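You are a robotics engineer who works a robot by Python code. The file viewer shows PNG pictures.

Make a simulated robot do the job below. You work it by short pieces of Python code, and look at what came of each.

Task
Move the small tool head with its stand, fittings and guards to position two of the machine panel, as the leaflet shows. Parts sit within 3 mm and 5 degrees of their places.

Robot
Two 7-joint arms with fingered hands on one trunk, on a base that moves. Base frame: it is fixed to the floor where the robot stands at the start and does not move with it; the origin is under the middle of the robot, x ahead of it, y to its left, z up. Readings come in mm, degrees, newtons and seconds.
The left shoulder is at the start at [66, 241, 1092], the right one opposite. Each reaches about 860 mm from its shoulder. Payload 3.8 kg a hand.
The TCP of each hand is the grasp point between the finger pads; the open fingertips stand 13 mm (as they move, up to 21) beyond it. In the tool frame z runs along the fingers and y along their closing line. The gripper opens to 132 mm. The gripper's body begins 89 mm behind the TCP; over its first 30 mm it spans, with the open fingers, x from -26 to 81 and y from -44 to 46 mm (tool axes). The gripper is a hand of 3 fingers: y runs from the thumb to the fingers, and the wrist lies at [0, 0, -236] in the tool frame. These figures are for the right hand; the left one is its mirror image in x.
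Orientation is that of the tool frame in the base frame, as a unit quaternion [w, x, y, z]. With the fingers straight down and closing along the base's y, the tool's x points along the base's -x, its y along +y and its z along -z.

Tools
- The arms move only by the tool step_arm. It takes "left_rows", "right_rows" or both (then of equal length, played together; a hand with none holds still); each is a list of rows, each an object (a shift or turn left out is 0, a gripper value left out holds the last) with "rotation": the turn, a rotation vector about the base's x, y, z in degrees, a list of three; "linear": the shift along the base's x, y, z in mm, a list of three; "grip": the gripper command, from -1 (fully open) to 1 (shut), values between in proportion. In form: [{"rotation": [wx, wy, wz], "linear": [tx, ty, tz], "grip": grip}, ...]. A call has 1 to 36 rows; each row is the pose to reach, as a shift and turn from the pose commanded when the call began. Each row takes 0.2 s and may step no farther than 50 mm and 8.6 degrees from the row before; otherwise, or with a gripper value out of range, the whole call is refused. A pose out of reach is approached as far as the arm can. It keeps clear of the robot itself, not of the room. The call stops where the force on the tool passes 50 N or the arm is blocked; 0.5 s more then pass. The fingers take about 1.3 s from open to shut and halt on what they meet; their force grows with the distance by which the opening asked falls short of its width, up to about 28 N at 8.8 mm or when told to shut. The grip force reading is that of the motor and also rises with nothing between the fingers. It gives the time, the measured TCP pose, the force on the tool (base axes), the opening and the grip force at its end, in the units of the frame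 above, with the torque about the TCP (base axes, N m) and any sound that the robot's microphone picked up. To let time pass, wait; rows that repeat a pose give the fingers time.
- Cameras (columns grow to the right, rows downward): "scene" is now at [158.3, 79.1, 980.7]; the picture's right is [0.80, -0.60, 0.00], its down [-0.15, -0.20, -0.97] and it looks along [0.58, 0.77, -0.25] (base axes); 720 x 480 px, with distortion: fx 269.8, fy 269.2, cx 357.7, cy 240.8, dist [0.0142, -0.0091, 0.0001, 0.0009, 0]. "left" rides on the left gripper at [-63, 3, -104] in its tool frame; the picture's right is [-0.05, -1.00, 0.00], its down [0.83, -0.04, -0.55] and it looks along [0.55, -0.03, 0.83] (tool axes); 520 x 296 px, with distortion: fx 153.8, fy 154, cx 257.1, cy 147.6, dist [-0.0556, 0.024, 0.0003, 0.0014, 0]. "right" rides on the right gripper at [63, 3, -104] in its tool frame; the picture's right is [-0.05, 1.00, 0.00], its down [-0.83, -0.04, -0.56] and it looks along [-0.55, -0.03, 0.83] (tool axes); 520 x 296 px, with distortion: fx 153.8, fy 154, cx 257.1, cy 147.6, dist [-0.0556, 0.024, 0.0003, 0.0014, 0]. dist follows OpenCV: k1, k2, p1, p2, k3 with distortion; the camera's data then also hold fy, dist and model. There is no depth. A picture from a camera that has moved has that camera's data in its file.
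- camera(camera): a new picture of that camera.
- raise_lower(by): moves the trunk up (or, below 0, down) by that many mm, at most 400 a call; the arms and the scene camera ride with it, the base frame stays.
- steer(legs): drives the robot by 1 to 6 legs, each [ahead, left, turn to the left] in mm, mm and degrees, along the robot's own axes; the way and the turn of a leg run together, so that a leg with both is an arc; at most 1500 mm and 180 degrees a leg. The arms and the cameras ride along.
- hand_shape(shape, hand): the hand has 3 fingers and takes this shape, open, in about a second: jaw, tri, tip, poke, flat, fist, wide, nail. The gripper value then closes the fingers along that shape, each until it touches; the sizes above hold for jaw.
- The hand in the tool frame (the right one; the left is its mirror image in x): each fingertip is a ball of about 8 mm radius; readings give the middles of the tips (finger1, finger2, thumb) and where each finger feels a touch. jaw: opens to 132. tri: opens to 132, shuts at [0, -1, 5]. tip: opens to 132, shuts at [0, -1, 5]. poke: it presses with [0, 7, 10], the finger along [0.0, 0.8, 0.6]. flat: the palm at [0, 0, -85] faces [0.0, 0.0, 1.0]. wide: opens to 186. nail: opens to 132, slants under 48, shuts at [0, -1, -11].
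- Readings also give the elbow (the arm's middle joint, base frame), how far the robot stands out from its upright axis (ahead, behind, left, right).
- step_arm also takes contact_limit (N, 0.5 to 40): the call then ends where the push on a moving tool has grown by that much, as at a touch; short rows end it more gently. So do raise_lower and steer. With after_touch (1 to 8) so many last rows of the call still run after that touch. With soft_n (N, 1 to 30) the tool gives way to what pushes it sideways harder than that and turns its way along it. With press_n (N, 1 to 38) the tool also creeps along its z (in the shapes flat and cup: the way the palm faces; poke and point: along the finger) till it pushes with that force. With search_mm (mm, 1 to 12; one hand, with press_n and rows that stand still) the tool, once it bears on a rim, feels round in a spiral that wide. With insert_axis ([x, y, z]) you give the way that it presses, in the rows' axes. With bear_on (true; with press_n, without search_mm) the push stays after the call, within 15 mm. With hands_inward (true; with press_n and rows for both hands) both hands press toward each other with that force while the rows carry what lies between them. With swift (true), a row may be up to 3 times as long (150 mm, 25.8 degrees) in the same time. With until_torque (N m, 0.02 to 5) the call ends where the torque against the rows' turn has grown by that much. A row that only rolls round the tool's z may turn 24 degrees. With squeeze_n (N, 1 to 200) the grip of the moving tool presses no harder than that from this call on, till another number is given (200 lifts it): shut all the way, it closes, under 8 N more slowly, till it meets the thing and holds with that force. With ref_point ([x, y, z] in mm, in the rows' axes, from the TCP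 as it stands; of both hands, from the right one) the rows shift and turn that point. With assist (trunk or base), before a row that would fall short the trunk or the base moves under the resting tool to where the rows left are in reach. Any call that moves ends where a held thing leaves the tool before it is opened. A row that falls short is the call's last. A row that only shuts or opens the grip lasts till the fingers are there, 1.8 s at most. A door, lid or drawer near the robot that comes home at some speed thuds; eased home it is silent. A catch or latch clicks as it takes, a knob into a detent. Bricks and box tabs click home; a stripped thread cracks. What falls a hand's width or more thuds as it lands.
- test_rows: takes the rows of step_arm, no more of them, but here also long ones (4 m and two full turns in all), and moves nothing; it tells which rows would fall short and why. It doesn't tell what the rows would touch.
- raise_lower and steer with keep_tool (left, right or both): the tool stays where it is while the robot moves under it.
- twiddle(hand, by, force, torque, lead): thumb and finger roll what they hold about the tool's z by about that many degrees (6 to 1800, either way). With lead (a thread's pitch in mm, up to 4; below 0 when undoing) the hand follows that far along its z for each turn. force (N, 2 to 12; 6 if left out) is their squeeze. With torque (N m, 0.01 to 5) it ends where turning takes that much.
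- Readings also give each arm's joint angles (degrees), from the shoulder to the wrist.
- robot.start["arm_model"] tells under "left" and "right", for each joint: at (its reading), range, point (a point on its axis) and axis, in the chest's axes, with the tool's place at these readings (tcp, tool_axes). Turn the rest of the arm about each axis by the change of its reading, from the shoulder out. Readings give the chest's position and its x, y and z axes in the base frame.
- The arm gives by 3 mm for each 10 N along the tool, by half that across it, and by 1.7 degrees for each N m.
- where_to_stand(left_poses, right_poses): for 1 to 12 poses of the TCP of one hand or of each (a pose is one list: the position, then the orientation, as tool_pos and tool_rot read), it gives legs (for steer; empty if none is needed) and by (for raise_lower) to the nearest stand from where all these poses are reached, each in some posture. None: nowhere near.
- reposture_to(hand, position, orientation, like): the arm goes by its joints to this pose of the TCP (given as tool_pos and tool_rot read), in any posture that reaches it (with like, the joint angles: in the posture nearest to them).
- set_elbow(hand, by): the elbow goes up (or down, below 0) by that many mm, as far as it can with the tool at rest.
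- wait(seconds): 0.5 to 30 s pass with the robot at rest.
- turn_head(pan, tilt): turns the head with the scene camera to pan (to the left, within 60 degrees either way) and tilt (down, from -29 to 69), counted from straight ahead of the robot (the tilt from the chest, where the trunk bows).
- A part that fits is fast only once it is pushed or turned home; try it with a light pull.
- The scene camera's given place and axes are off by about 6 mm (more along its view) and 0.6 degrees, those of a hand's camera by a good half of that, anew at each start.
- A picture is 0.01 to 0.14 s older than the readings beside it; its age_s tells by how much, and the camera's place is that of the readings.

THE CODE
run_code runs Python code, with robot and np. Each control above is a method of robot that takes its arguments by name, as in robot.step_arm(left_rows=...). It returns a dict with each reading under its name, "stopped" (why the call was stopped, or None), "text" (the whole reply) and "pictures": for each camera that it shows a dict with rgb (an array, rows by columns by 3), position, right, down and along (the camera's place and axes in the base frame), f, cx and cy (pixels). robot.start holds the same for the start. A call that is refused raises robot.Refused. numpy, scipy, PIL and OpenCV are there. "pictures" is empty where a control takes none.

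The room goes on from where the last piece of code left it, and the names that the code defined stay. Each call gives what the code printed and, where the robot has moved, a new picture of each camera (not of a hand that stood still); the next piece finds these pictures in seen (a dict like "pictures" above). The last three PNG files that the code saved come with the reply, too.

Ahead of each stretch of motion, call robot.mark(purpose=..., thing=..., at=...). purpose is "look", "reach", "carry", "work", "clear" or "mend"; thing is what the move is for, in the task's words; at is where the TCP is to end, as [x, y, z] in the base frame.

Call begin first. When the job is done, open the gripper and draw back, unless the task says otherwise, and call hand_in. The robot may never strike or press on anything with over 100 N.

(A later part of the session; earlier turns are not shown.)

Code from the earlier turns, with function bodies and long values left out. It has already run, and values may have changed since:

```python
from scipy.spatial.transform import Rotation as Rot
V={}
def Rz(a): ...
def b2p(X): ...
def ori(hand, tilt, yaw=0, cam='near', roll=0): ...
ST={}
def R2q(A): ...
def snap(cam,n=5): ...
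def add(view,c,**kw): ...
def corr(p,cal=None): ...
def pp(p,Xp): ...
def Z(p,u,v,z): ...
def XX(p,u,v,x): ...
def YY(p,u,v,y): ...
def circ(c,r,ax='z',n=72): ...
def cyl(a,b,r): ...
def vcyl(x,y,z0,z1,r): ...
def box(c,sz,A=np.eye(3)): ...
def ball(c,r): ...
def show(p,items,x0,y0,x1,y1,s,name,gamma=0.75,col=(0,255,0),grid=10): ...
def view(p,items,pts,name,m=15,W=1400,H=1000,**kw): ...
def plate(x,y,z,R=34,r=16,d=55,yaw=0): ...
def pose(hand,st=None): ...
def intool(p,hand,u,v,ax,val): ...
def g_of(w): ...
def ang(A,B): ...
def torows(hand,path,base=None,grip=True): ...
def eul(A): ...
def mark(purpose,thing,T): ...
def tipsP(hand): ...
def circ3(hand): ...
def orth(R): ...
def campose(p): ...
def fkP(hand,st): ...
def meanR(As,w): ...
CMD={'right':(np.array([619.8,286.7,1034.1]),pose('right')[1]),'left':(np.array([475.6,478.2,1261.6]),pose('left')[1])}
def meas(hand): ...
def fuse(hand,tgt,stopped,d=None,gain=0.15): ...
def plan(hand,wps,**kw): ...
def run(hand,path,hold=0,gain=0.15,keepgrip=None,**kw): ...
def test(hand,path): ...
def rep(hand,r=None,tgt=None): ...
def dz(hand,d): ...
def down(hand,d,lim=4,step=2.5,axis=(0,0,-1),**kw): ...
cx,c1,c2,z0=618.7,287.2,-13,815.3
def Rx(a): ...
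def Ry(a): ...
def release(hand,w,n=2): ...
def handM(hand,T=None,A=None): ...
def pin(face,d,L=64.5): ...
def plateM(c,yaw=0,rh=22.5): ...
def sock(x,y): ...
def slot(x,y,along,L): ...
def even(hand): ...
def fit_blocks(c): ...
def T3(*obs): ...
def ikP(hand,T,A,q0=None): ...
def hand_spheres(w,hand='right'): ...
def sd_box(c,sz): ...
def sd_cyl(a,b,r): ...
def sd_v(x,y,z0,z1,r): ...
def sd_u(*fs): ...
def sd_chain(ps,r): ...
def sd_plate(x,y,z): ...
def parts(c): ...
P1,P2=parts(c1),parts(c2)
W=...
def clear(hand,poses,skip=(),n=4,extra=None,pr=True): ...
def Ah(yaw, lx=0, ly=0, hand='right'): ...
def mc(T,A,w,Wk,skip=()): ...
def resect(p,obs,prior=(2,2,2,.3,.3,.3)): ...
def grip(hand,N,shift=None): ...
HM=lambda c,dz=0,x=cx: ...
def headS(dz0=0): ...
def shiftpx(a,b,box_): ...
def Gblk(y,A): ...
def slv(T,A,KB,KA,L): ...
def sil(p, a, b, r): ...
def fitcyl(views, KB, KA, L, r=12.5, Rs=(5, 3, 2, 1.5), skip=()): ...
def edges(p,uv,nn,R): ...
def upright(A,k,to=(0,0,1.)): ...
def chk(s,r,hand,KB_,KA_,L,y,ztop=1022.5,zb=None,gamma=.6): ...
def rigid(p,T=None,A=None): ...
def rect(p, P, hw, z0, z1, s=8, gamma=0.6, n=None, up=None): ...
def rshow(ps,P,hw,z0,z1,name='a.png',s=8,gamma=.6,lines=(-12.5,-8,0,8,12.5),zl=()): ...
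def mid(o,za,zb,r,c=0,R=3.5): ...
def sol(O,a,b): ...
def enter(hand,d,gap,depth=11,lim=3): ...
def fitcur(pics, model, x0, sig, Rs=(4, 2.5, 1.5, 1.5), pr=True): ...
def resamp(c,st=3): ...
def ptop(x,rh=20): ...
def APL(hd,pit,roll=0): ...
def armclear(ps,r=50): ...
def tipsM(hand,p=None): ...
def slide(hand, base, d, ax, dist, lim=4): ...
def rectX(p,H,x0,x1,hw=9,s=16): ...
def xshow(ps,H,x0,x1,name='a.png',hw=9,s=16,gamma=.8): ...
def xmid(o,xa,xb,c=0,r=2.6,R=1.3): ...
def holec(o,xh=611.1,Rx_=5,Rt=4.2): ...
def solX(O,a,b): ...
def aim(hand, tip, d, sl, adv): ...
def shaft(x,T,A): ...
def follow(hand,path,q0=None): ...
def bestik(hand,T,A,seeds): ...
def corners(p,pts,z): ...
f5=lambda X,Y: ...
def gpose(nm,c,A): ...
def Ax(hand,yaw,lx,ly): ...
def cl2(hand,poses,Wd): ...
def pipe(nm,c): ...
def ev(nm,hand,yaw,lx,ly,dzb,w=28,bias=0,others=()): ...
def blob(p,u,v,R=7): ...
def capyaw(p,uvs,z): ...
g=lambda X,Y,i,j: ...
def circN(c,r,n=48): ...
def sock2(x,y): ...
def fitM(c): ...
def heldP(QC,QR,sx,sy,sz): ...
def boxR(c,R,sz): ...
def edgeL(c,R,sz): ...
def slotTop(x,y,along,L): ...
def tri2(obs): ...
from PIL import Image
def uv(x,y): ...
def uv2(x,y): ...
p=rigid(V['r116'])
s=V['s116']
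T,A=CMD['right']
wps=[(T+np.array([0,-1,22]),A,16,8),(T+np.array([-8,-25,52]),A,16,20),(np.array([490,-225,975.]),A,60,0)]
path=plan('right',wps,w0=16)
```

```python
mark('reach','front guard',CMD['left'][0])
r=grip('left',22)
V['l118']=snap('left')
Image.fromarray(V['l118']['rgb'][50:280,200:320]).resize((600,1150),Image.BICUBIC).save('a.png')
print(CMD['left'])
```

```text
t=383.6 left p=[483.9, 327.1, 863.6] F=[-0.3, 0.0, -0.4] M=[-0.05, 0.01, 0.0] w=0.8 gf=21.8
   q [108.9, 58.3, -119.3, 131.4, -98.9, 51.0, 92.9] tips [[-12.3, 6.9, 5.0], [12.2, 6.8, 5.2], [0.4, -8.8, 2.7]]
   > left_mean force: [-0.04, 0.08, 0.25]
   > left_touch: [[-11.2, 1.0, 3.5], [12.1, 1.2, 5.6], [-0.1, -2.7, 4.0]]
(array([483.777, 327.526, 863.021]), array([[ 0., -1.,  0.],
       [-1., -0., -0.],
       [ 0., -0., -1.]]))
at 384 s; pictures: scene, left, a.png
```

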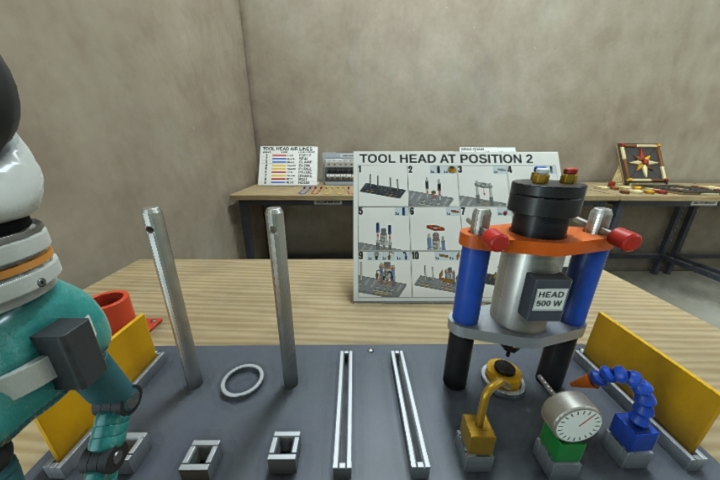

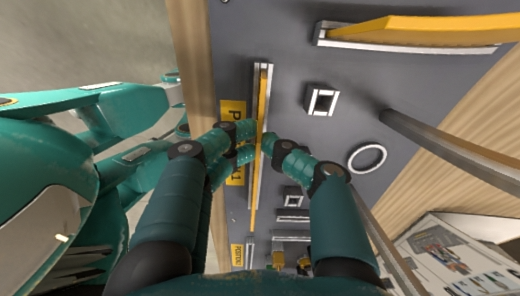

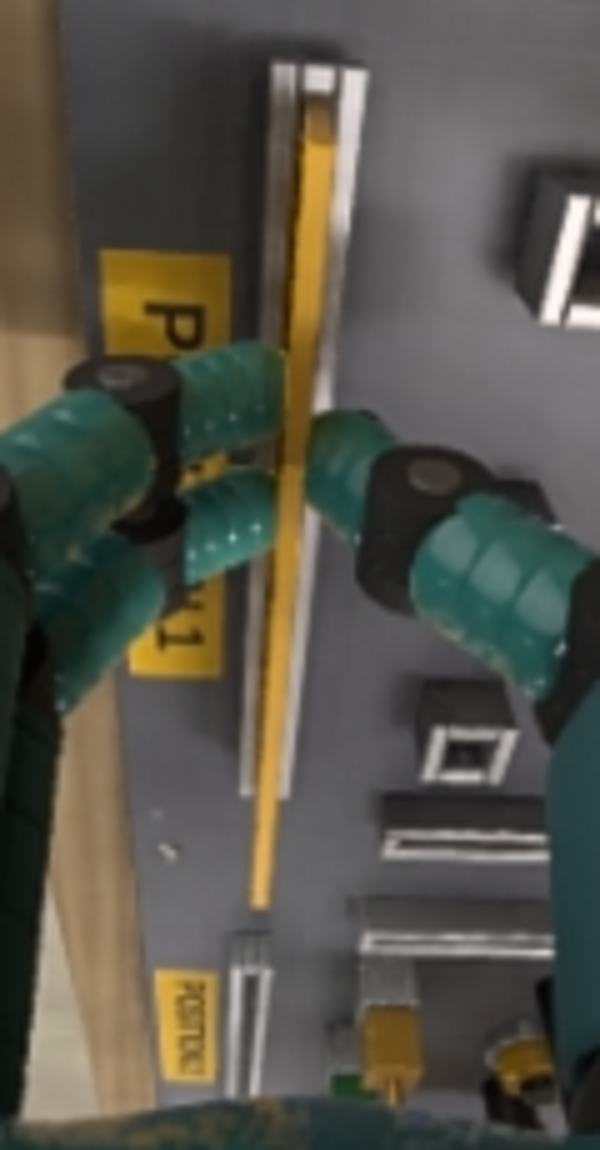

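```python
T0,A=CMD['left']
GCF=A.T@(np.array([484.2,c1,841.5])-T0); GRF=A.T
ex=heldP(GCF,GRF,4,182,47)
W.pop('guardF',None)
TF2=T0+np.array([0,c2-c1,0])
wps=[(T0+[0,0,22],A,0,10),(T0+[-14,-60,34],A,0,40),(TF2+[-14,60,34],A,0,30),(TF2+[0,0,19],A,0,0)]
path=plan('left',wps,w0=0)
print(len(path))
for q in path: print(np.round(q[0],1))
clear('left',[(t,a,4) for t,a,w in path],n=6,extra=ex,skip=('slots1','panel'))
clear('left',[(TF2,A,4)],n=4);clear('left',[(TF2,A,16)],n=4)
print(follow('left',path)); test('left',path)
```

```text
13
[483.8 327.5 871.1]
[483.3 325.4 882.7]
[480.6 314.1 887.7]
[474.8 288.  892.7]
[470.4 251.3 896.4]
[469.8 214.5 897. ]
[469.8 176.8 897. ]
[469.8 139.  897. ]
[470.2 101.4 896.5]
[474.1  69.9 892.4]
[479.1  47.4 887. ]
[482.4  33.2 883.5]
[483.8  27.3 882. ]
  clear: slots2 7.5 (held), brass 20.9 (thumb1), gauge 21.0 (thumb0), table 26.1 (held), sock1 34.8 (held), sock2 35.1 (held)
  clear: brass 9.7 (thumb1), gauge 13.7 (thumb1), slots2 19.8 (nail), panel 32.2 (nail)
  clear: brass 8.9 (thumb1), gauge 12.9 (thumb1), slots2 22.4 (nail), sock2 31.4 (nail)
[(array([ 104.536,   60.973, -112.512,  132.108,  -98.454,   56.499,   91.319]), np.float64(2.3387666421329795e-13), np.float64(11.892080694956775), [array([ 176.471,  335.64 , 1178.383]), array([ 199.761,  396.989, 1199.892]), array([ 272.072,  455.253, 1226.859]), array([ 460.079,  574.058, 1275.301]), array([ 487.588,  496.463, 1219.191]), array([ 483.8  ,  327.687, 1107.578]), array([ 483.776,  327.598, 1052.556])]), (array([ 106.639,   61.352, -112.516,  132.745,  -96.335,   56.689,   90.936]), np.float64(3.295786854305841e-13), np.float64(11.255346004448967), [array([ 176.471,  335.64 , 1178.383]), array([ 199.653,  396.776, 1200.603]), array([ 271.182,  454.793, 1230.073]), array([ 457.806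,  572.898, 1285.118]), array([ 485.963,  494.706, 1230.17 ]), array([ 483.298,  325.54 , 1119.117]), array([ 483.275,  325.451, 1064.096])]), (array([ 108.246,   59.391, -112.523,  132.895,  -95.271,   56.399,   92.793]), np.float64(4.806298949008924e-13), np.float64(11.10512717555622), [array([ 176.471,  335.64 , 1178.383]), array([ 199.552,  396.616, 1201.143]), array([ 272.85 ,  451.557, 1232.121]), array([ 463.121,  561.763, 1290.936]), array([ 488.783,  482.674, 1236.051]), array([ 480.665,  314.246, 1124.143]), array([ 480.64 ,  314.158, 1069.121])]), (array([ 110.936,   54.292, -112.491,  132.493,  -93.691,   55.342,   97.153]), np.float64(2.7644175229578605e-13), np.float64(11.506747909294518), [array([ 176.471,  335.64 , 1178.383]), array([ 199.347,  396.35 , 1202.04 ]), array([ 276.957,  443.419, 1235.39 ]), array([ 475.732,  533.673, 1299.81 ]), array([ 495.443,  453.414, 1244.168]), array([ 474.81 ,  288.169, 1129.166]), array([ 474.779,  288.083, 1074.145])]), (array([ 113.862,   47.039, -111.876,  130.23 ,  -91.019,   53.857,  101.56 ]), np.float64(3.2566122356450807e-13), np.float64(13.770478274518808), [array([ 176.471,  335.64 , 1178.383]), array([ 199.075,  396.067, 1203.006]), array([ 281.651,  431.472, 1238.764]), array([ 489.47 ,  492.564, 1308.67 ]), array([ 503.143,  411.658, 1252.16 ]), array([ 470.481,  251.461, 1132.881]), array([ 470.445,  251.378, 1077.859])]), (array([ 115.882,   40.04 , -110.866,  126.332,  -87.97 ,   52.711,  103.995]), np.float64(6.299125654917368e-13), np.float64(17.6676268548989), [array([ 176.471,  335.64 , 1178.383]), array([ 198.858,  395.876, 1203.665]), array([ 285.016,  419.682, 1240.555]), array([ 498.41 ,  452.204, 1312.757]), array([ 508.667,  370.981, 1255.98 ]), array([ 469.815,  214.663, 1133.454]), array([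 469.776,  214.582, 1078.433])]), (array([ 117.186,   33.43 , -109.282,  121.447,  -84.682,   52.421,  105.11 ]), np.float64(1.8562153687117996e-13), np.float64(22.55335277881096), [array([ 176.471,  335.64 , 1178.383]), array([ 198.705,  395.754, 1204.086]), array([ 287.214,  408.466, 1240.902]), array([ 503.165,  413.937, 1312.616]), array([ 511.54 ,  331.84 , 1256.794]), array([ 469.816,  176.91 , 1133.454]), array([ 469.776,  176.829, 1078.433])]), (array([ 117.838,   27.315, -107.275,  115.855,  -81.514,   53.094,  105.235]), np.float64(3.2730679621324265e-13), np.float64(28.144988068082284), [array([ 176.471,  335.64 , 1178.383]), array([ 198.625,  395.694, 1204.296]), array([ 288.504,  398.2  , 1239.88 ]), array([ 504.673,  379.015, 1308.515]), array([ 512.254,  295.384, 1254.901]), array([ 469.816,  139.157, 1133.454]), array([ 469.776,  139.077, 1078.433])]), (array([ 117.834,   21.529, -105.035,  109.497,  -78.776,   54.654,  104.568]), np.float64(2.986738448424601e-13), np.float64(34.50340665317027), [array([ 176.471,  335.64 , 1178.383]), array([ 198.625,  395.694, 1204.295]), array([ 289.206,  388.776, 1237.433]), array([ 503.962,  347.063, 1300.26 ]), array([ 511.72 ,  261.423, 1249.944]), array([ 470.288,  101.571, 1132.948]), array([ 470.248,  101.49 , 1077.927])]), (array([ 117.237,   16.549, -103.607,  102.895,  -76.828,   56.141,  102.934]), np.float64(2.4153179973732735e-13), np.float64(39.549172507695815), [array([ 176.471,  335.64 , 1178.383]), array([ 198.699,  395.75 , 1204.103]), array([ 289.49 ,  381.035, 1233.959]), array([ 502.08 ,  321.059, 1288.875]), array([ 511.66 ,  233.943, 1241.493]), array([ 474.135,   70.069, 1128.824]), array([ 474.097,   69.987, 1073.803])]), (array([ 116.439,   12.848, -102.862,   97.351,  -75.619,   57.293,  101.107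]), np.float64(4.732050473497212e-13), np.float64(35.84756499123604), [array([ 176.471,  335.64 , 1178.383]), array([ 198.794,  395.824, 1203.845]), array([ 289.486,  375.539, 1230.572]), array([ 499.872,  302.728, 1277.942]), array([ 511.835,  214.751, 1232.744]), array([ 479.123,   47.574, 1123.477]), array([ 479.088,   47.491, 1068.456])]), (array([ 114.886,   10.693, -101.448,   93.651,  -76.012,   59.207,  100.137]), np.float64(2.835475534614769e-13), np.float64(33.69306643141162), [array([ 176.471,  335.64 , 1178.383]), array([ 198.968,  395.97 , 1203.341]), array([ 289.984,  372.964, 1226.53 ]), array([ 499.676,  293.717, 1265.984]), array([ 512.935,  204.604, 1223.448]), array([ 482.43 ,   33.399, 1119.934]), array([ 482.395,   33.315, 1064.912])]), (array([113.283,   9.954, -99.92 ,  92.07 , -77.276,  61.077,  99.986]), np.float64(2.999150719309812e-13), np.float64(32.95383125159642), [array([ 176.471,  335.64 , 1178.383]), array([ 199.133,  396.123, 1202.816]), array([ 290.72 ,  372.673, 1223.134]), array([ 500.97 ,  292.127, 1256.521]), array([ 514.433,  202.003, 1216.24 ]), array([ 483.81 ,   27.483, 1118.454]), array([ 483.776,   27.398, 1063.433])])]
13 rows: every row is in reach
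at 384 s; pictures: scene
```

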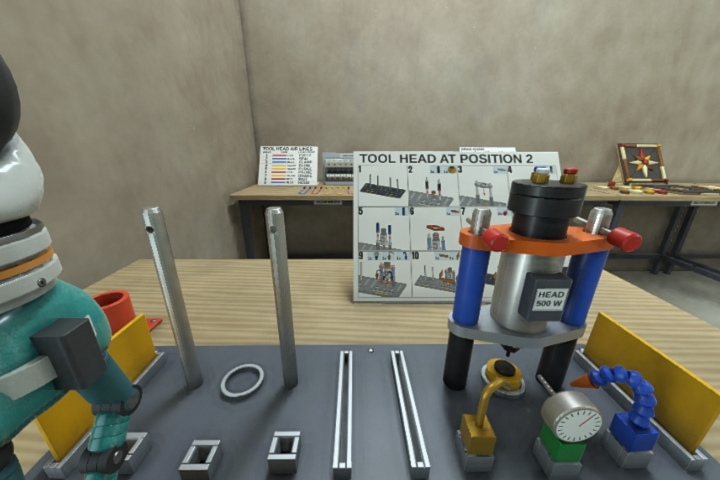

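```python
mark('carry','front guard',TF2)
r=run('left',[(T0+np.array([0,0,z]),A,0.) for z in (3,7,12,17,22)],contact_limit=6)
V['l119']=snap('left')
Image.fromarray(V['l119']['rgb'][50:280,200:320]).resize((600,1150),Image.BICUBIC).save('a.png')
```

```text
t=385.0 left p=[483.7, 328.4, 886.2] F=[-0.8, -0.2, 0.3] M=[0.02, -0.03, 0.01] w=0.3 gf=21.8
   q [111.6, 60.5, -117.9, 132.8, -94.9, 52.7, 90.8] tips [[-12.3, 6.9, 5.0], [12.2, 6.8, 5.2], [0.4, -8.8, 2.7]]
   > left_touch: [[-12.1, 1.0, 4.3], [11.5, 1.2, 4.3], [-0.2, -3.3, 4.3]]
   meas [483.135 328.243 885.719] dev [-0.642  0.718  0.699] rot [ 0.024 -0.085  0.169] cmd [483.68  327.633 885.125]
at 385 s; pictures: scene, left, a.png
```

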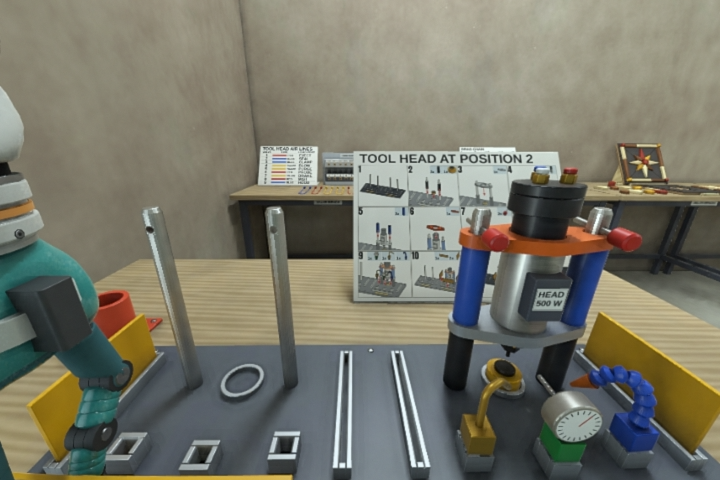

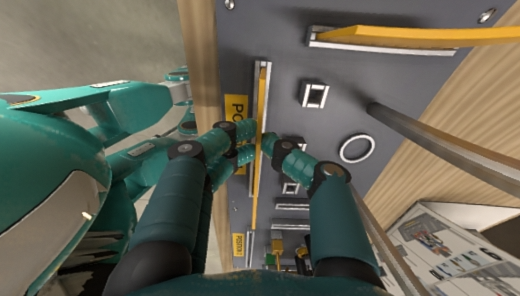

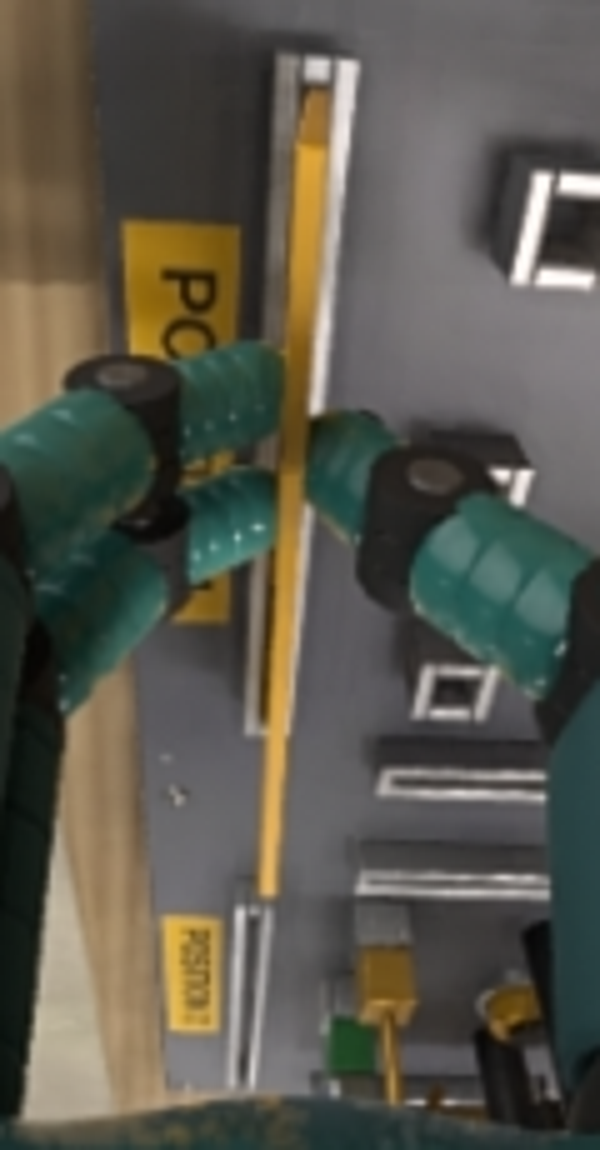

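```python
def uvl(x,y): return (200+(x+.5)/5-.5,50+(y+.5)/5-.5)
p0=rigid(V['l118'],T0,A);p1=rigid(V['l119'])
print('before near top',Z(p0,*uvl(317,140),865),' far top',Z(p0,*uvl(260,908),865), 'slot near',Z(p0,*uvl(320,65),829),'slot far',Z(p0,*uvl(264,798),829))
a=Z(p0,*uvl(260,908),865)
print('after far top',YY(p1,*uvl(269,897),a[1]),' near top',Z(p1,*uvl(313,146),887.5),'near bottom',Z(p1,*uvl(318,88),841))
print('slot near',Z(p1,*uvl(317,56),829),'slot far',Z(p1,*uvl(268,735),829))
s=snap('scene')
Image.fromarray(s['rgb'][440:480,0:320]).resize((1600,200),Image.BICUBIC).save('a.png')
for u in (20,130,200,280):
    col=s['rgb'][468:480,u].astype(int); print(u,(col[:,0]-col[:,2]).tolist())
```

```text
before near top [484.059 376.092 865.   ]  far top [483.389 193.004 865.   ] slot near [485.388 382.022 829.   ] slot far [483.898 188.194 829.   ]
after far top [485.652 193.004 884.044]  near top [483.472 375.523 887.5  ] near bottom [485.67  377.771 841.   ]
slot near [485.597 382.04  829.   ] slot far [484.658 189.964 829.   ]
20 [45, 44, 48, 57, 80, 110, 133, 141, 143, 137, 124, 109]
130 [-6, -6, -5, -4, -3, 4, 27, 73, 120, 150, 157, 157]
200 [-10, -9, -5, -2, 1, 6, 26, 68, 117, 145, 152, 153]
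280 [-3, -4, -3, -3, 1, 20, 59, 101, 123, 126, 126, 126]
at 385 s; pictures: a.png
```

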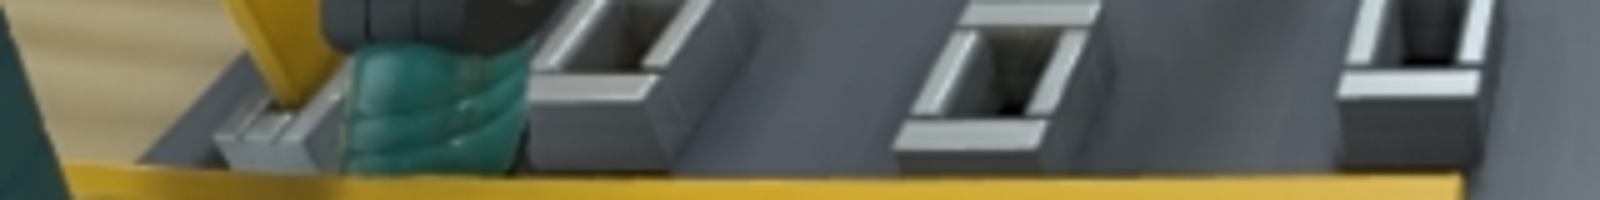

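```python
T,A=CMD['left']
Bm=np.array([484.2+1.6,c1+0.9,840.2-0.9])   # bottom-edge middle now
dR=Rz(np.radians(-0.95))@Rx(-1.25)@Ry(-1.0)
A2=dR@A
TH=np.array([484.2,c2,835.5])+dR@(T-Bm)
print(TH)
wps=[(T+[-14,-55,13],A2,0,40),(TH+[-14,60,16],A2,0,30),(TH,A2,0,0)]
path=plan('left',wps,w0=0)
clear('left',[(t,a,4) for t,a,w in path],n=5,extra=ex,skip=('slots1','panel'))
clear('left',[(TH-[0,0,17.5],A2,16)],n=3)
for q in path[:3]: print(np.round(q[0],1))
mark('carry','front guard',TH-np.array([0,0,17.5]))
r=run('left',path,hold=1)
V['l120']=snap('left');V['r120']=snap('right');V['s120']=snap('scene')
Image.fromarray(V['l120']['rgb'][50:280,200:320]).resize((600,1150),Image.BICUBIC).save('a.png')
Image.fromarray(V['r120']['rgb'][10:120,310:520]).resize((1470,770),Image.BICUBIC).save('b.png')
```

```text
[483.553  27.541 880.482]
  clear: slots2 4.9 (held), brass 19.2 (thumb1), gauge 20.3 (thumb1), table 34.4 (held), sock2 36.5 (held)
  clear: brass 7.9 (thumb1), gauge 12.8 (thumb1), slots2 22.0 (nail)
[481.6 319.4 887.1]
[476.2 298.4 892. ]
[470.8 262.6 897. ]
t=387.6 left p=[484.5, 27.6, 879.0] F=[-0.9, 0.3, -0.9] M=[-0.01, -0.01, -0.05] w=0.3 gf=21.9
   q [112.5, 11.1, -99.9, 92.7, -77.4, 59.8, 98.4] tips [[-12.3, 6.9, 5.0], [12.2, 6.8, 5.2], [0.4, -8.8, 2.7]]
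   > left_touch: [[-11.4, 1.5, 3.5], [11.5, 0.7, 5.7], [0.6, -3.0, 4.8]]
   meas [483.559  27.868 878.819] dev [ 0.007  0.328 -1.663] rot [-0.213 -0.018  0.059] cmd [483.554  27.59  880.233]
at 388 s; pictures: scene, left, a.png, b.png
```

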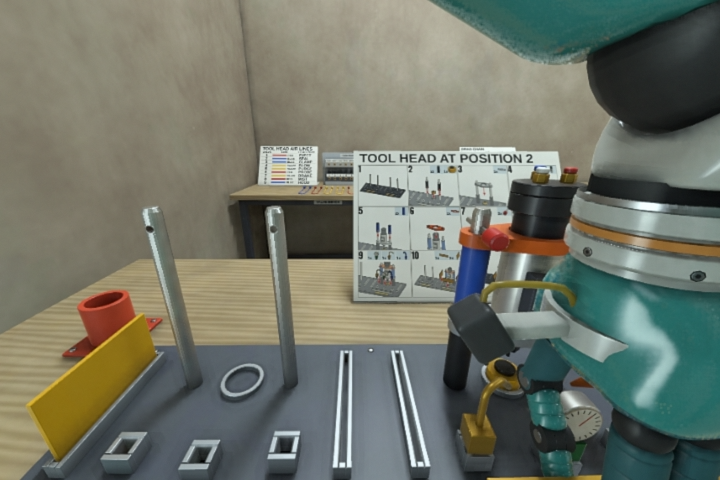

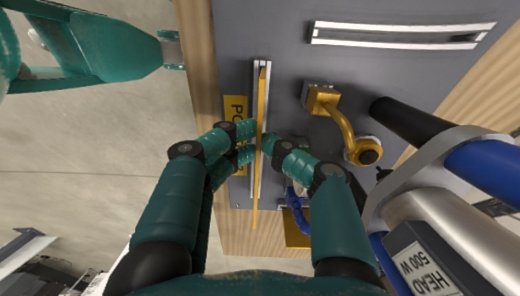

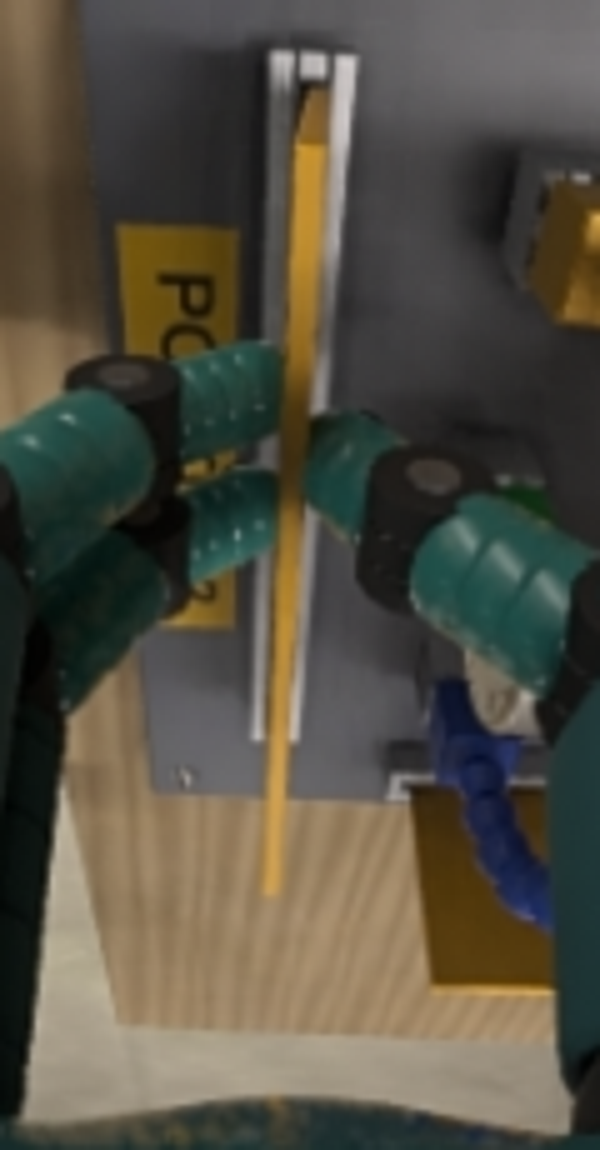

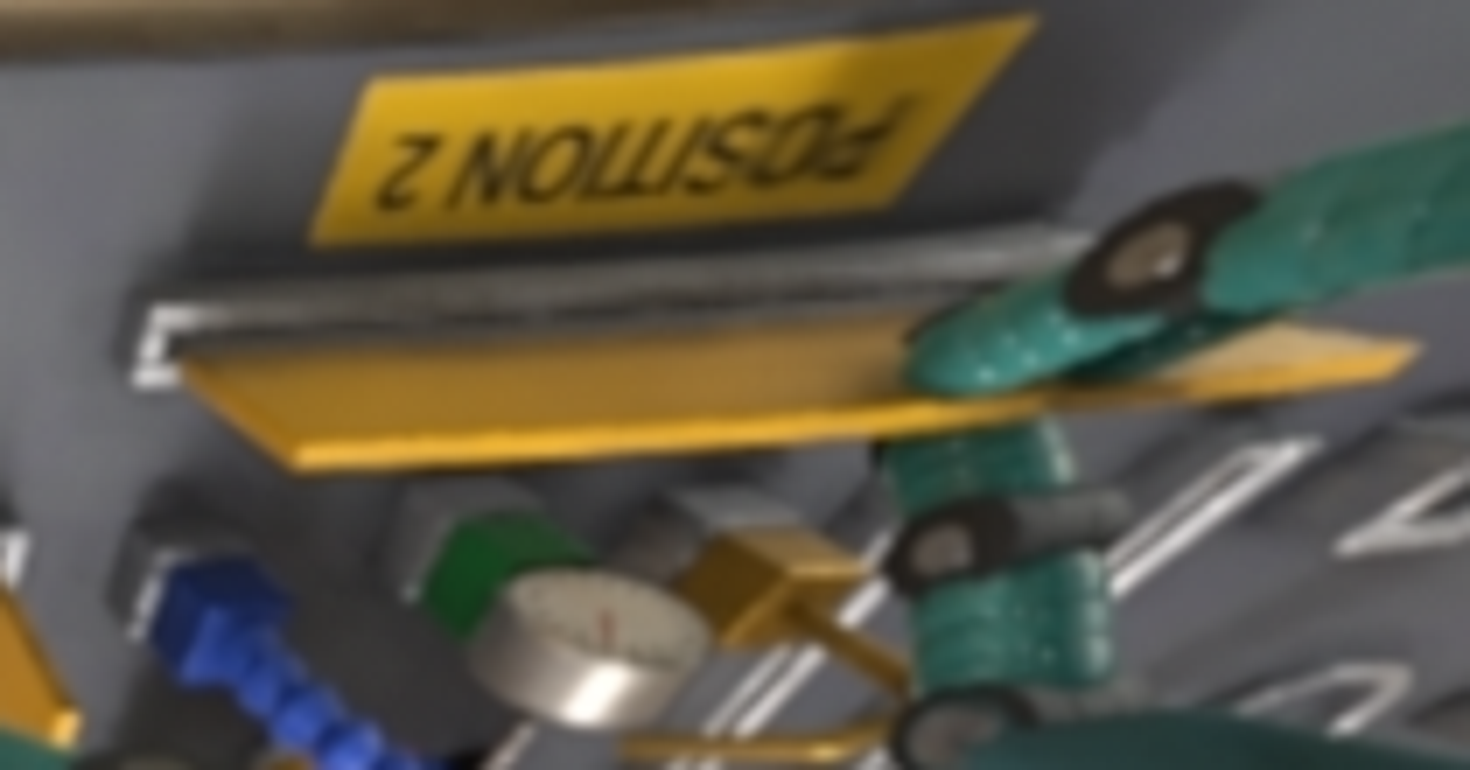

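```python
p=rigid(V['l120']);q=rigid(V['r120'])
print('slot near mid',Z(p,*uvl(314,51),829),'inner',Z(p,*uvl(312,80),829),'far mid',Z(p,*uvl(274,740),829))
print('guard near bottom',Z(p,*uvl(319,88),834.5),'near top',Z(p,*uvl(312,144),881.5),'far top',Z(p,*uvl(272,896),881.5), YY(p,*uvl(272,896),-107))
def uvr(x,y): return (310+(x+.5)/7-.5,10+(y+.5)/7-.5)
print('R: slot end',Z(q,*uvr(150,306),829),Z(q,*uvr(132,387),829),'inner',Z(q,*uvr(168,345),829))
print('R: guard bottom corner',Z(q,*uvr(182,366),834.5),'top corner',Z(q,*uvr(293,468),881.5), XX(q,*uvr(293,468),484))
print(tri2([(p,*uvl(272,896)),(q,*uvr(295,464))]))
print(tri2([(p,*uvl(312,144)),(q,*uvr(1410,352))]))
Image.fromarray(V['l120']['rgb'][52:92,246:280]).resize((850,1000),Image.BICUBIC).save('a.png')
Image.fromarray(V['r120']['rgb'][45:85,322:362]).resize((1000,1000),Image.BICUBIC).save('b.png')
```

```text
slot near mid [484.644  81.999 829.   ] inner [484.559  77.278 829.   ] far mid [ 483.265 -111.342  829.   ]
guard near bottom [485.77   76.652 834.5  ] near top [484.035  75.742 881.5  ] far top [ 484.083 -107.696  881.5  ] [ 484.075 -107.     881.857]
R: slot end [ 475.265 -108.273  829.   ] [ 490.76  -107.032  829.   ] inner [ 482.719 -101.987  829.   ]
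R: guard bottom corner [ 484.928 -100.596  834.5  ] top corner [ 485.381 -100.6    881.5  ] [ 484.    -102.709  884.488]
(array([ 483.773, -102.376,  884.123]), [array([-0.2, -0.1]), array([-0.1,  0.2])])
(array([482.346,  76.382, 882.924]), [array([-2.6, -0.8]), array([-2.8,  1.9])])
at 388 s; pictures: a.png, b.png
```

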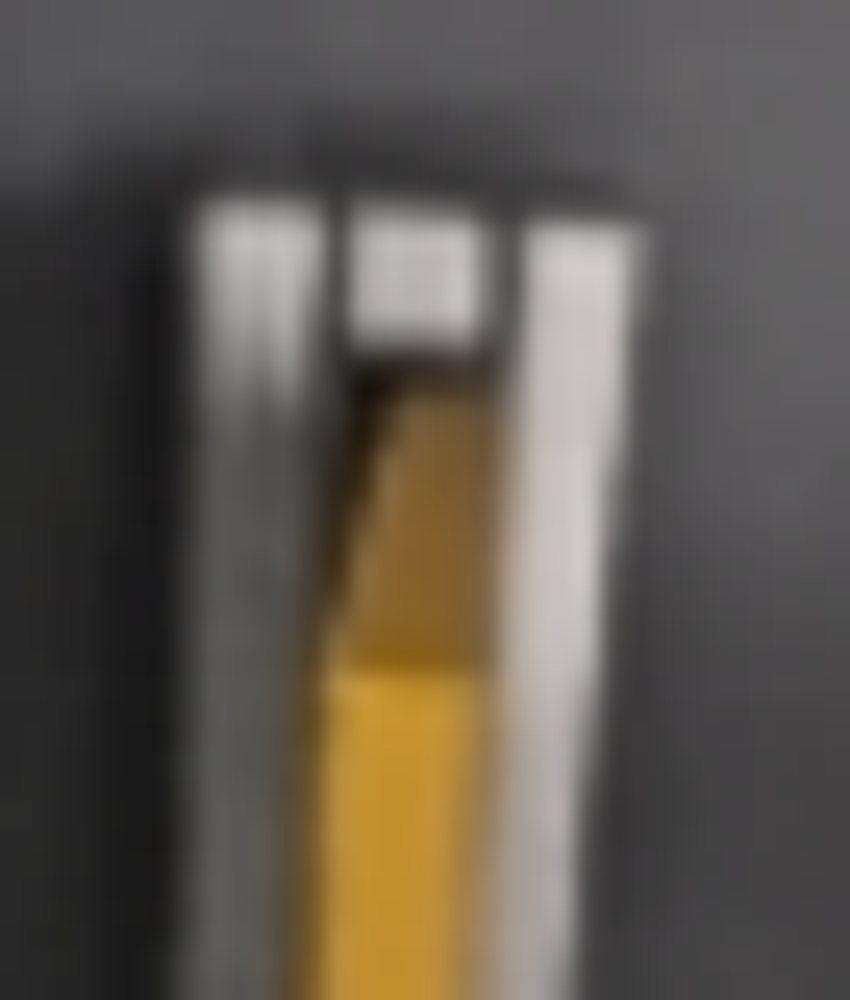

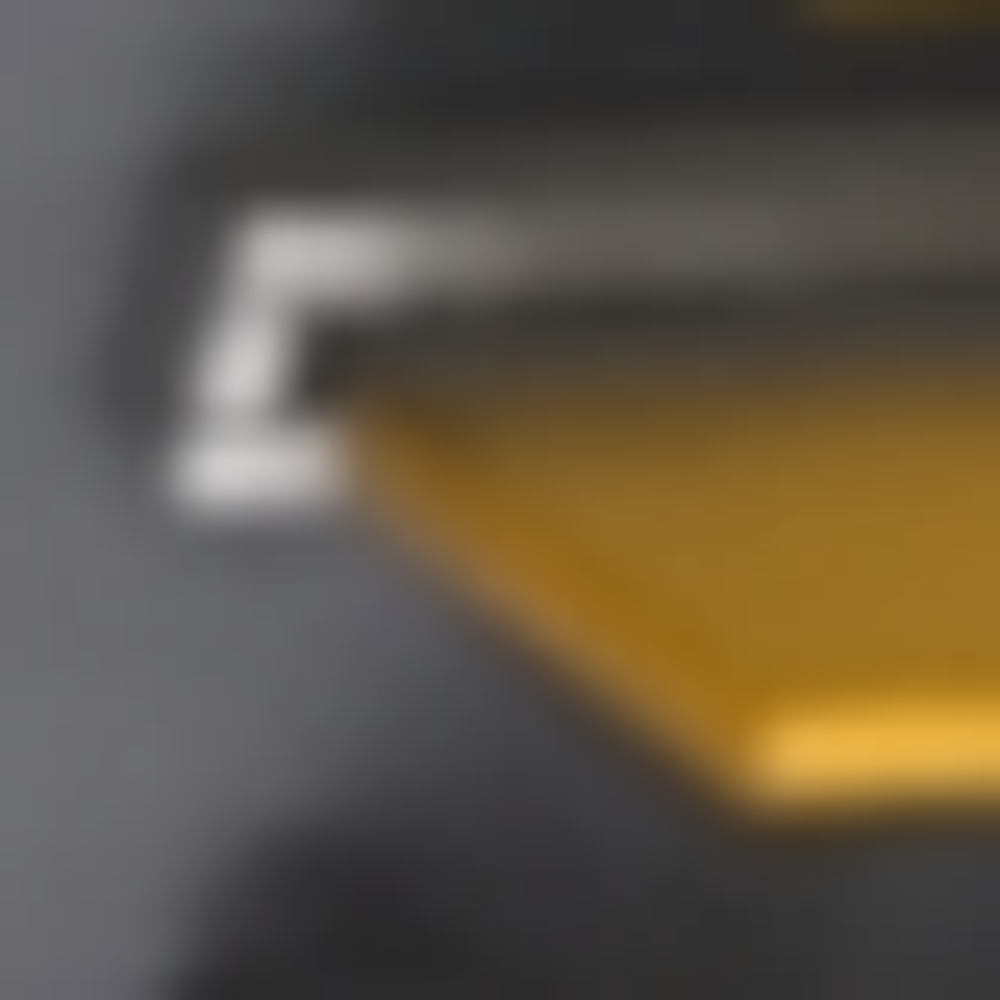

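```python
T,A=CMD['left']
Bm=np.array([485.5,c2,835.])
dR=Rz(np.radians(-0.35))
A3=dR@A;T1=Bm+dR@(T-Bm)+np.array([-1.7,-0.25,0])
mark('carry','front guard',T1-np.array([0,0,17.5]))
path=[(T1-[0,0,0.5],A3,0.),(T1-[0,0,2.0],A3,0.)]+[(T1-np.array([0,0,2+2.5*i]),A3,0.) for i in range(1,9)]
r=run('left',path,contact_limit=3)
V['l121']=snap('left');V['r121']=snap('right')
Image.fromarray(V['l121']['rgb'][50:280,200:320]).resize((600,1150),Image.BICUBIC).save('a.png')
Image.fromarray(V['r121']['rgb'][10:120,310:520]).resize((1470,770),Image.BICUBIC).save('b.png')
```

```text
t=390.1 left p=[483.8, 26.6, 863.3] F=[-1.1, -0.2, 0.0] M=[0.01, -0.01, -0.01] w=0.4 gf=22.4
   q [111.0, 9.7, -101.2, 91.7, -78.9, 58.6, 98.9] tips [[-12.3, 6.9, 5.0], [12.2, 6.8, 5.2], [0.4, -8.8, 2.7]]
   STOPPED: stopped in row 10 (left hand): the force on the tool changed by as much as was asked; the commanded pose now lies on the row's line, as far along as the tool got
   > left_touch: [[-12.7, 1.5, 4.0], [11.2, 0.8, 5.6], [-0.5, -2.7, 4.4]]
   > stopped in row 10 (left hand): the force on the tool changed by as much as was asked; the commanded pose now lies on the row's line, as far along as the tool got
   meas [482.17   26.932 861.685] dev [ 0.068 -0.419  3.452] rot [-0.236 -0.113  0.407] cmd [482.265  27.206 861.675]
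at 390 s; pictures: scene, left, a.png, b.png
```

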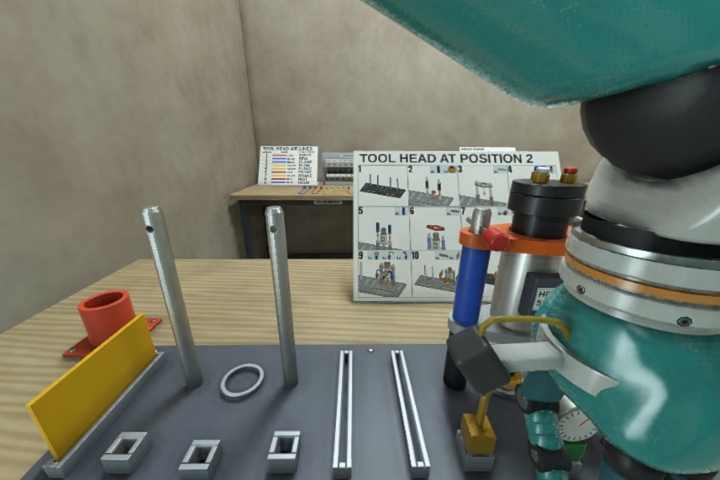

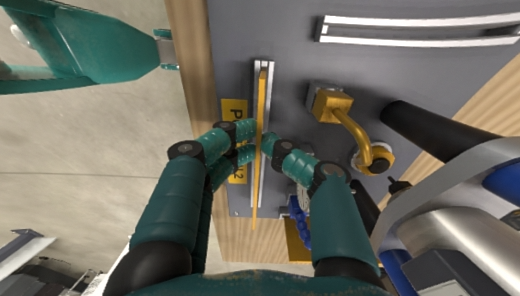

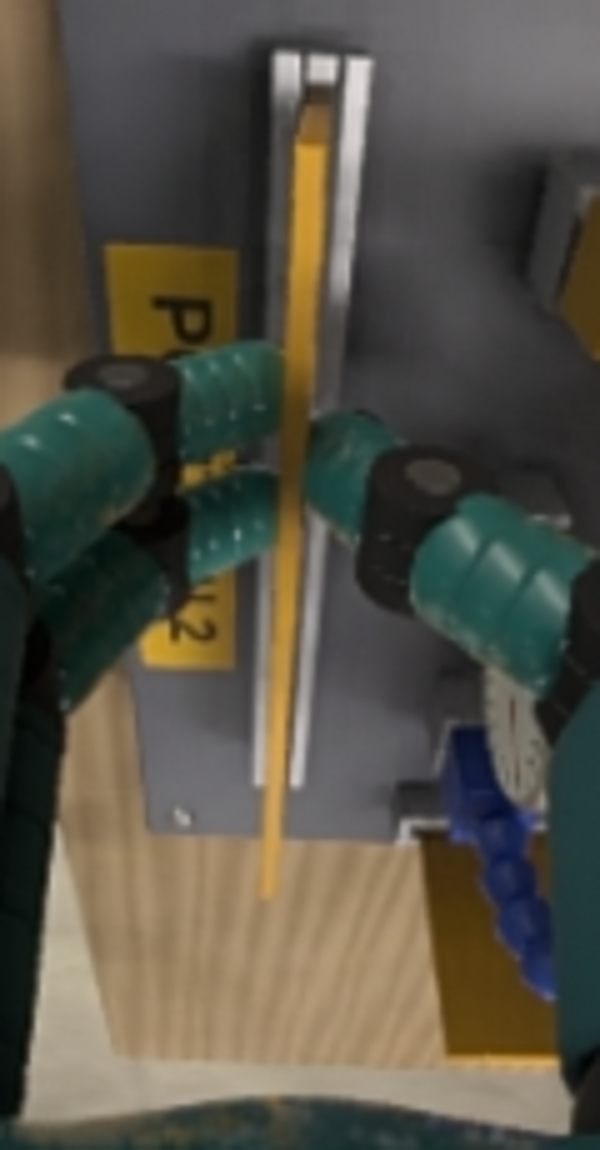

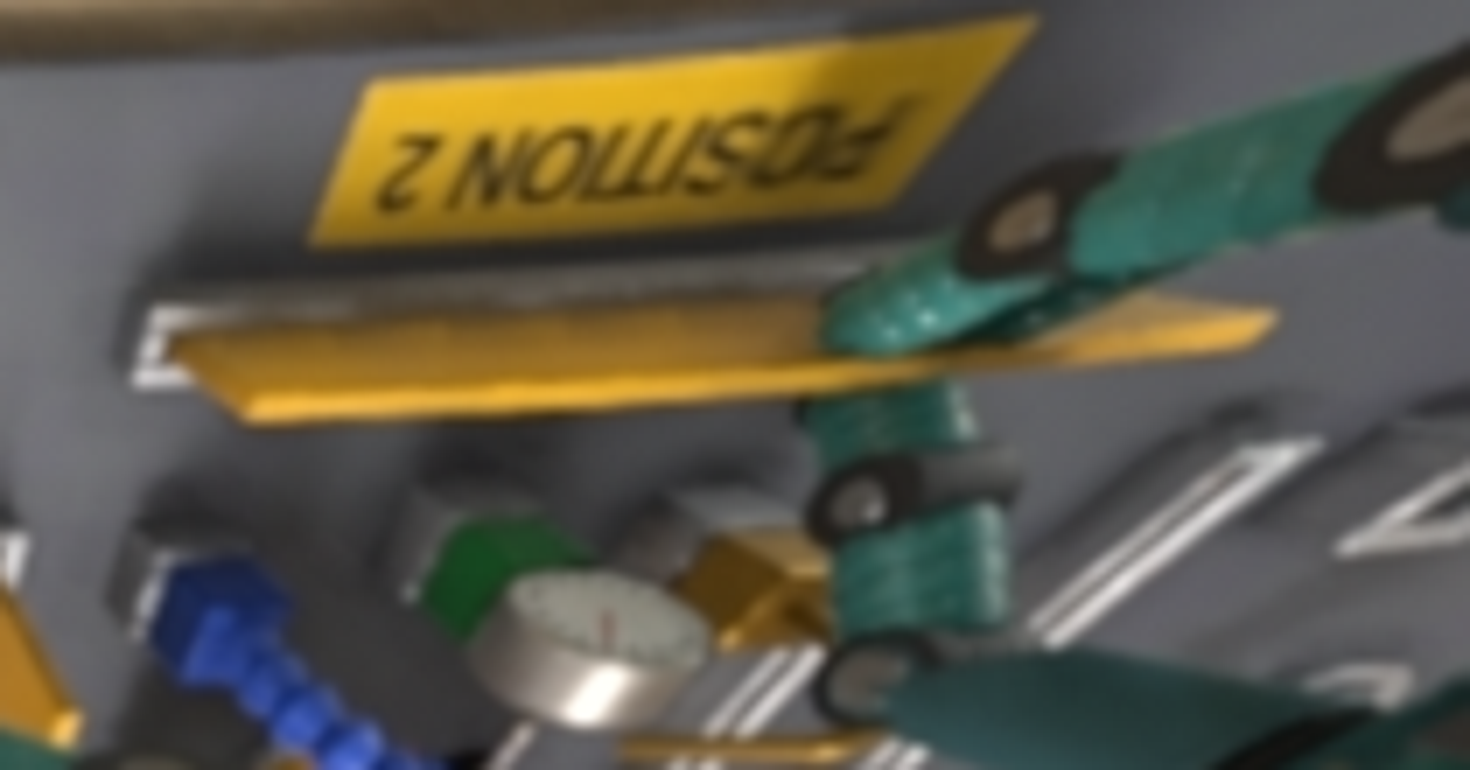

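```python
p=rigid(V['l121']);q=rigid(V['r121'])
print(tri2([(p,*uvl(269,899)),(q,*uvr(248,418))]))
print(tri2([(p,*uvl(312,143)),(q,*uvr(1268,320))]))
W['guardF']=P2['guardF']
AL=ori('left',15,0,cam='far');print(np.round(AL,3))
TL1=np.array([586,c1+118.2,880.5])-AL@np.array([0,-.5,4.7]);TL2=TL1+np.array([0,c2-c1,0]);print(TL1)
T,A=CMD['left']
def slerp(A,B,s): return Rot.from_rotvec(Rot.from_matrix(B@A.T).as_rotvec()*s).as_matrix()@A
def marg(hand,path):
    f=follow(hand,path); 
    print('margins',[round(float(x[2])) for x in f]); print('q end',np.round(f[-1][0])); return f
wps=[(T+[0,0,22],A,16,10),(T+[-8,40,55],A,18,30),(np.array([490,260,925.]),slerp(A,AL,.6),22,50),(np.array([545,c1+118.7,925.]),AL,24,25),(TL1+[0,0,26],AL,24,8)]
path=plan('left',wps,w0=16);print(len(path))
clear('left',path,n=6)
f=marg('left',path); test('left',path)
for x in f: print(np.round(x[0]))
print(robot.start['arm_model']['left'])
```

```text
(array([ 482.036, -102.938,  866.786]), [array([0.4, 0.2]), array([ 0.1, -0.4])])
(array([481.348,  76.203, 865.008]), [array([-2.4, -0.7]), array([-2.1,  1.6])])
[[-0.966  0.     0.259]
 [ 0.     1.     0.   ]
 [-0.259  0.    -0.966]]
[584.784 405.9   885.04 ]
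19
  clear: guardF 4.0 (thumb0), brass 13.3 (thumb1), guardL 14.4 (finger0), gauge 14.9 (thumb1), post1L 26.3 (thumb1), slots2 28.4 (nail)
margins [33, 35, 39, 39, 34, 30, 26, 22, 18, 14, 11, 8, 7, 7, 7, 8, 12, 15, 17]
q end [ 106.   76. -112.  127. -106.   55.  -12.]
19 rows: every row is in reach
[111.  10. -99.  92. -79.  60.  99.]
[112.  12. -98.  94. -78.  61.  99.]
[113.  16. -98.  99. -78.  61. 100.]
[114.  21. -98. 105. -79.  62.  99.]
[115.  24. -99. 110. -80.  62.  93.]
[ 115.   28. -100.  114.  -82.   62.   87.]
[ 116.   32. -102.  118.  -84.   62.   81.]
[ 117.   36. -104.  122.  -87.   61.   74.]
[ 118.   39. -107.  126.  -89.   59.   68.]
[ 121.   43. -112.  130.  -92.   56.   61.]
[ 120.   48. -113.  133.  -96.   57.   53.]
[ 117.   55. -113.  136. -100.   59.   43.]
[ 114.   62. -113.  137. -103.   60.   31.]
[ 112.   69. -113.  137. -106.   60.   18.]
[ 110.   75. -113.  137. -108.   59.    4.]
[ 108.   79. -113.  136. -108.   58.   -5.]
[ 107.   79. -112.  132. -108.   57.  -10.]
[ 106.   77. -112.  129. -107.   55.  -12.]
[ 106.   76. -112.  127. -106.   55.  -12.]
{'at': [40.56, 129.33, 23.25, 108.33, -38.71, 108.78, -48.02], 'range': [[-66.0, 170.0], [-23.0, 147.0], [-147.0, 147.0], [2.0, 144.0], [-164.0, 164.0], [-115.0, 115.0], [-172.0, 172.0]], 'point': [[20.0, 173.9, 0.0], [33.3, 241.5, 4.7], [9.6, 318.9, 57.6], [-32.1, 487.6, 204.6], [14.2, 446.2, 282.5], [118.2, 318.3, 399.9], [140.5, 318.2, 349.6]], 'axis': [[0.0, -0.9553, -0.2955], [0.7597, -0.1922, 0.6212], [0.2451, -0.8003, -0.5473], [0.8533, 0.446, -0.2701], [-0.514, 0.6321, -0.5799], [0.6109, 0.7443, 0.2699], [-0.4047, 0.0006, 0.9145]], 'slides': [False, False, False, False, False, False, False], 'tcp': [213.9, 318.1, 183.7], 'tool_axes': [[-0.9145, -0.0014, -0.4047], [-0.001, 1.0, -0.0011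], [0.4047, -0.0006, -0.9145]]}
at 390 s; pictures: scene
```

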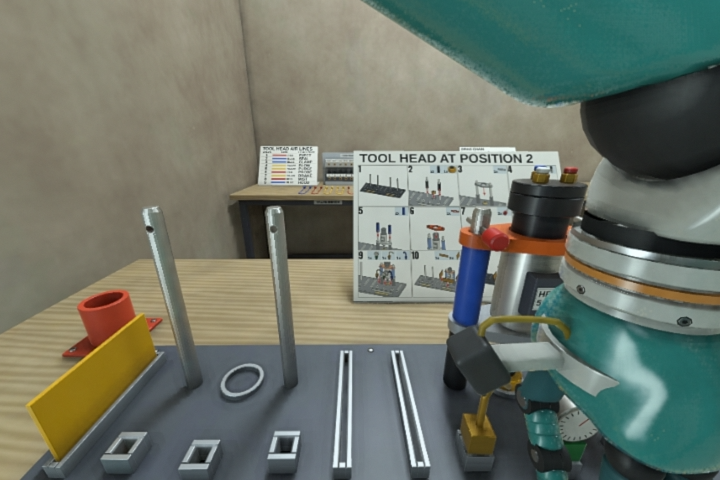

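```python
mark('clear','front guard',CMD['left'][0]+np.array([0,0,25]))
release('left',16)
T,A=CMD['left']
wps=[(T+[0,0,24],A,16,10),(T+[-8,40,57],A,18,30),(np.array([496,262,925.]),slerp(A,AL,.6),22,50),(np.array([550,c1+118.7,925.]),AL,24,25),(TL1+[0,0,20],AL,24,8)]
path=plan('left',wps,w0=16);print(len(path))
clear('left',path,n=5)
mark('reach','left guard',TL1)
r=run('left',path)
V['l122']=snap('left');V['r122']=snap('right');V['s122']=snap('scene')
Image.fromarray(V['l122']['rgb']).resize((1560,888),Image.BICUBIC).save('a.png')
Image.fromarray(V['r122']['rgb'][10:120,310:520]).resize((1470,770),Image.BICUBIC).save('b.png')
Image.fromarray(V['s122']['rgb'][280:480,0:180]).resize((1080,1200),Image.BICUBIC).save('c.png')
```

```text
t=391.3 left p=[482.6, 26.4, 861.9] F=[-0.1, -0.1, -0.3] M=[-0.01, 0.03, 0.02] w=17.1 gf=0.1
   q [111.0, 9.6, -101.1, 91.6, -78.9, 58.6, 98.9] tips [[-11.6, 15.7, 5.0], [12.1, 16.2, 5.2], [0.1, -17.2, 3.5]]
   > left_mean force: [-0.38, 0.34, 0.56]
20
  clear: guardF 4.0 (thumb0), guardL 11.6 (finger0), brass 12.9 (thumb1), gauge 14.6 (thumb1), post1L 26.3 (thumb1)
t=395.7 left p=[586.0, 407.4, 908.9] F=[0.8, 1.1, 0.5] M=[-0.07, -0.0, -0.02] w=24.8 gf=0.1
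   q [113.8, 73.0, -123.3, 126.2, -105.5, 48.4, -10.8] tips [[-11.6, 19.5, 4.6], [11.4, 20.3, 5.3], [0.1, -20.7, 3.8]]
   meas [585.378 407.105 907.782] dev [0.595 1.205 2.742] rot [-0.127  0.165 -0.184] cmd [584.873 406.081 905.451]
at 396 s; pictures: scene, left, a.png, b.png, c.png
```

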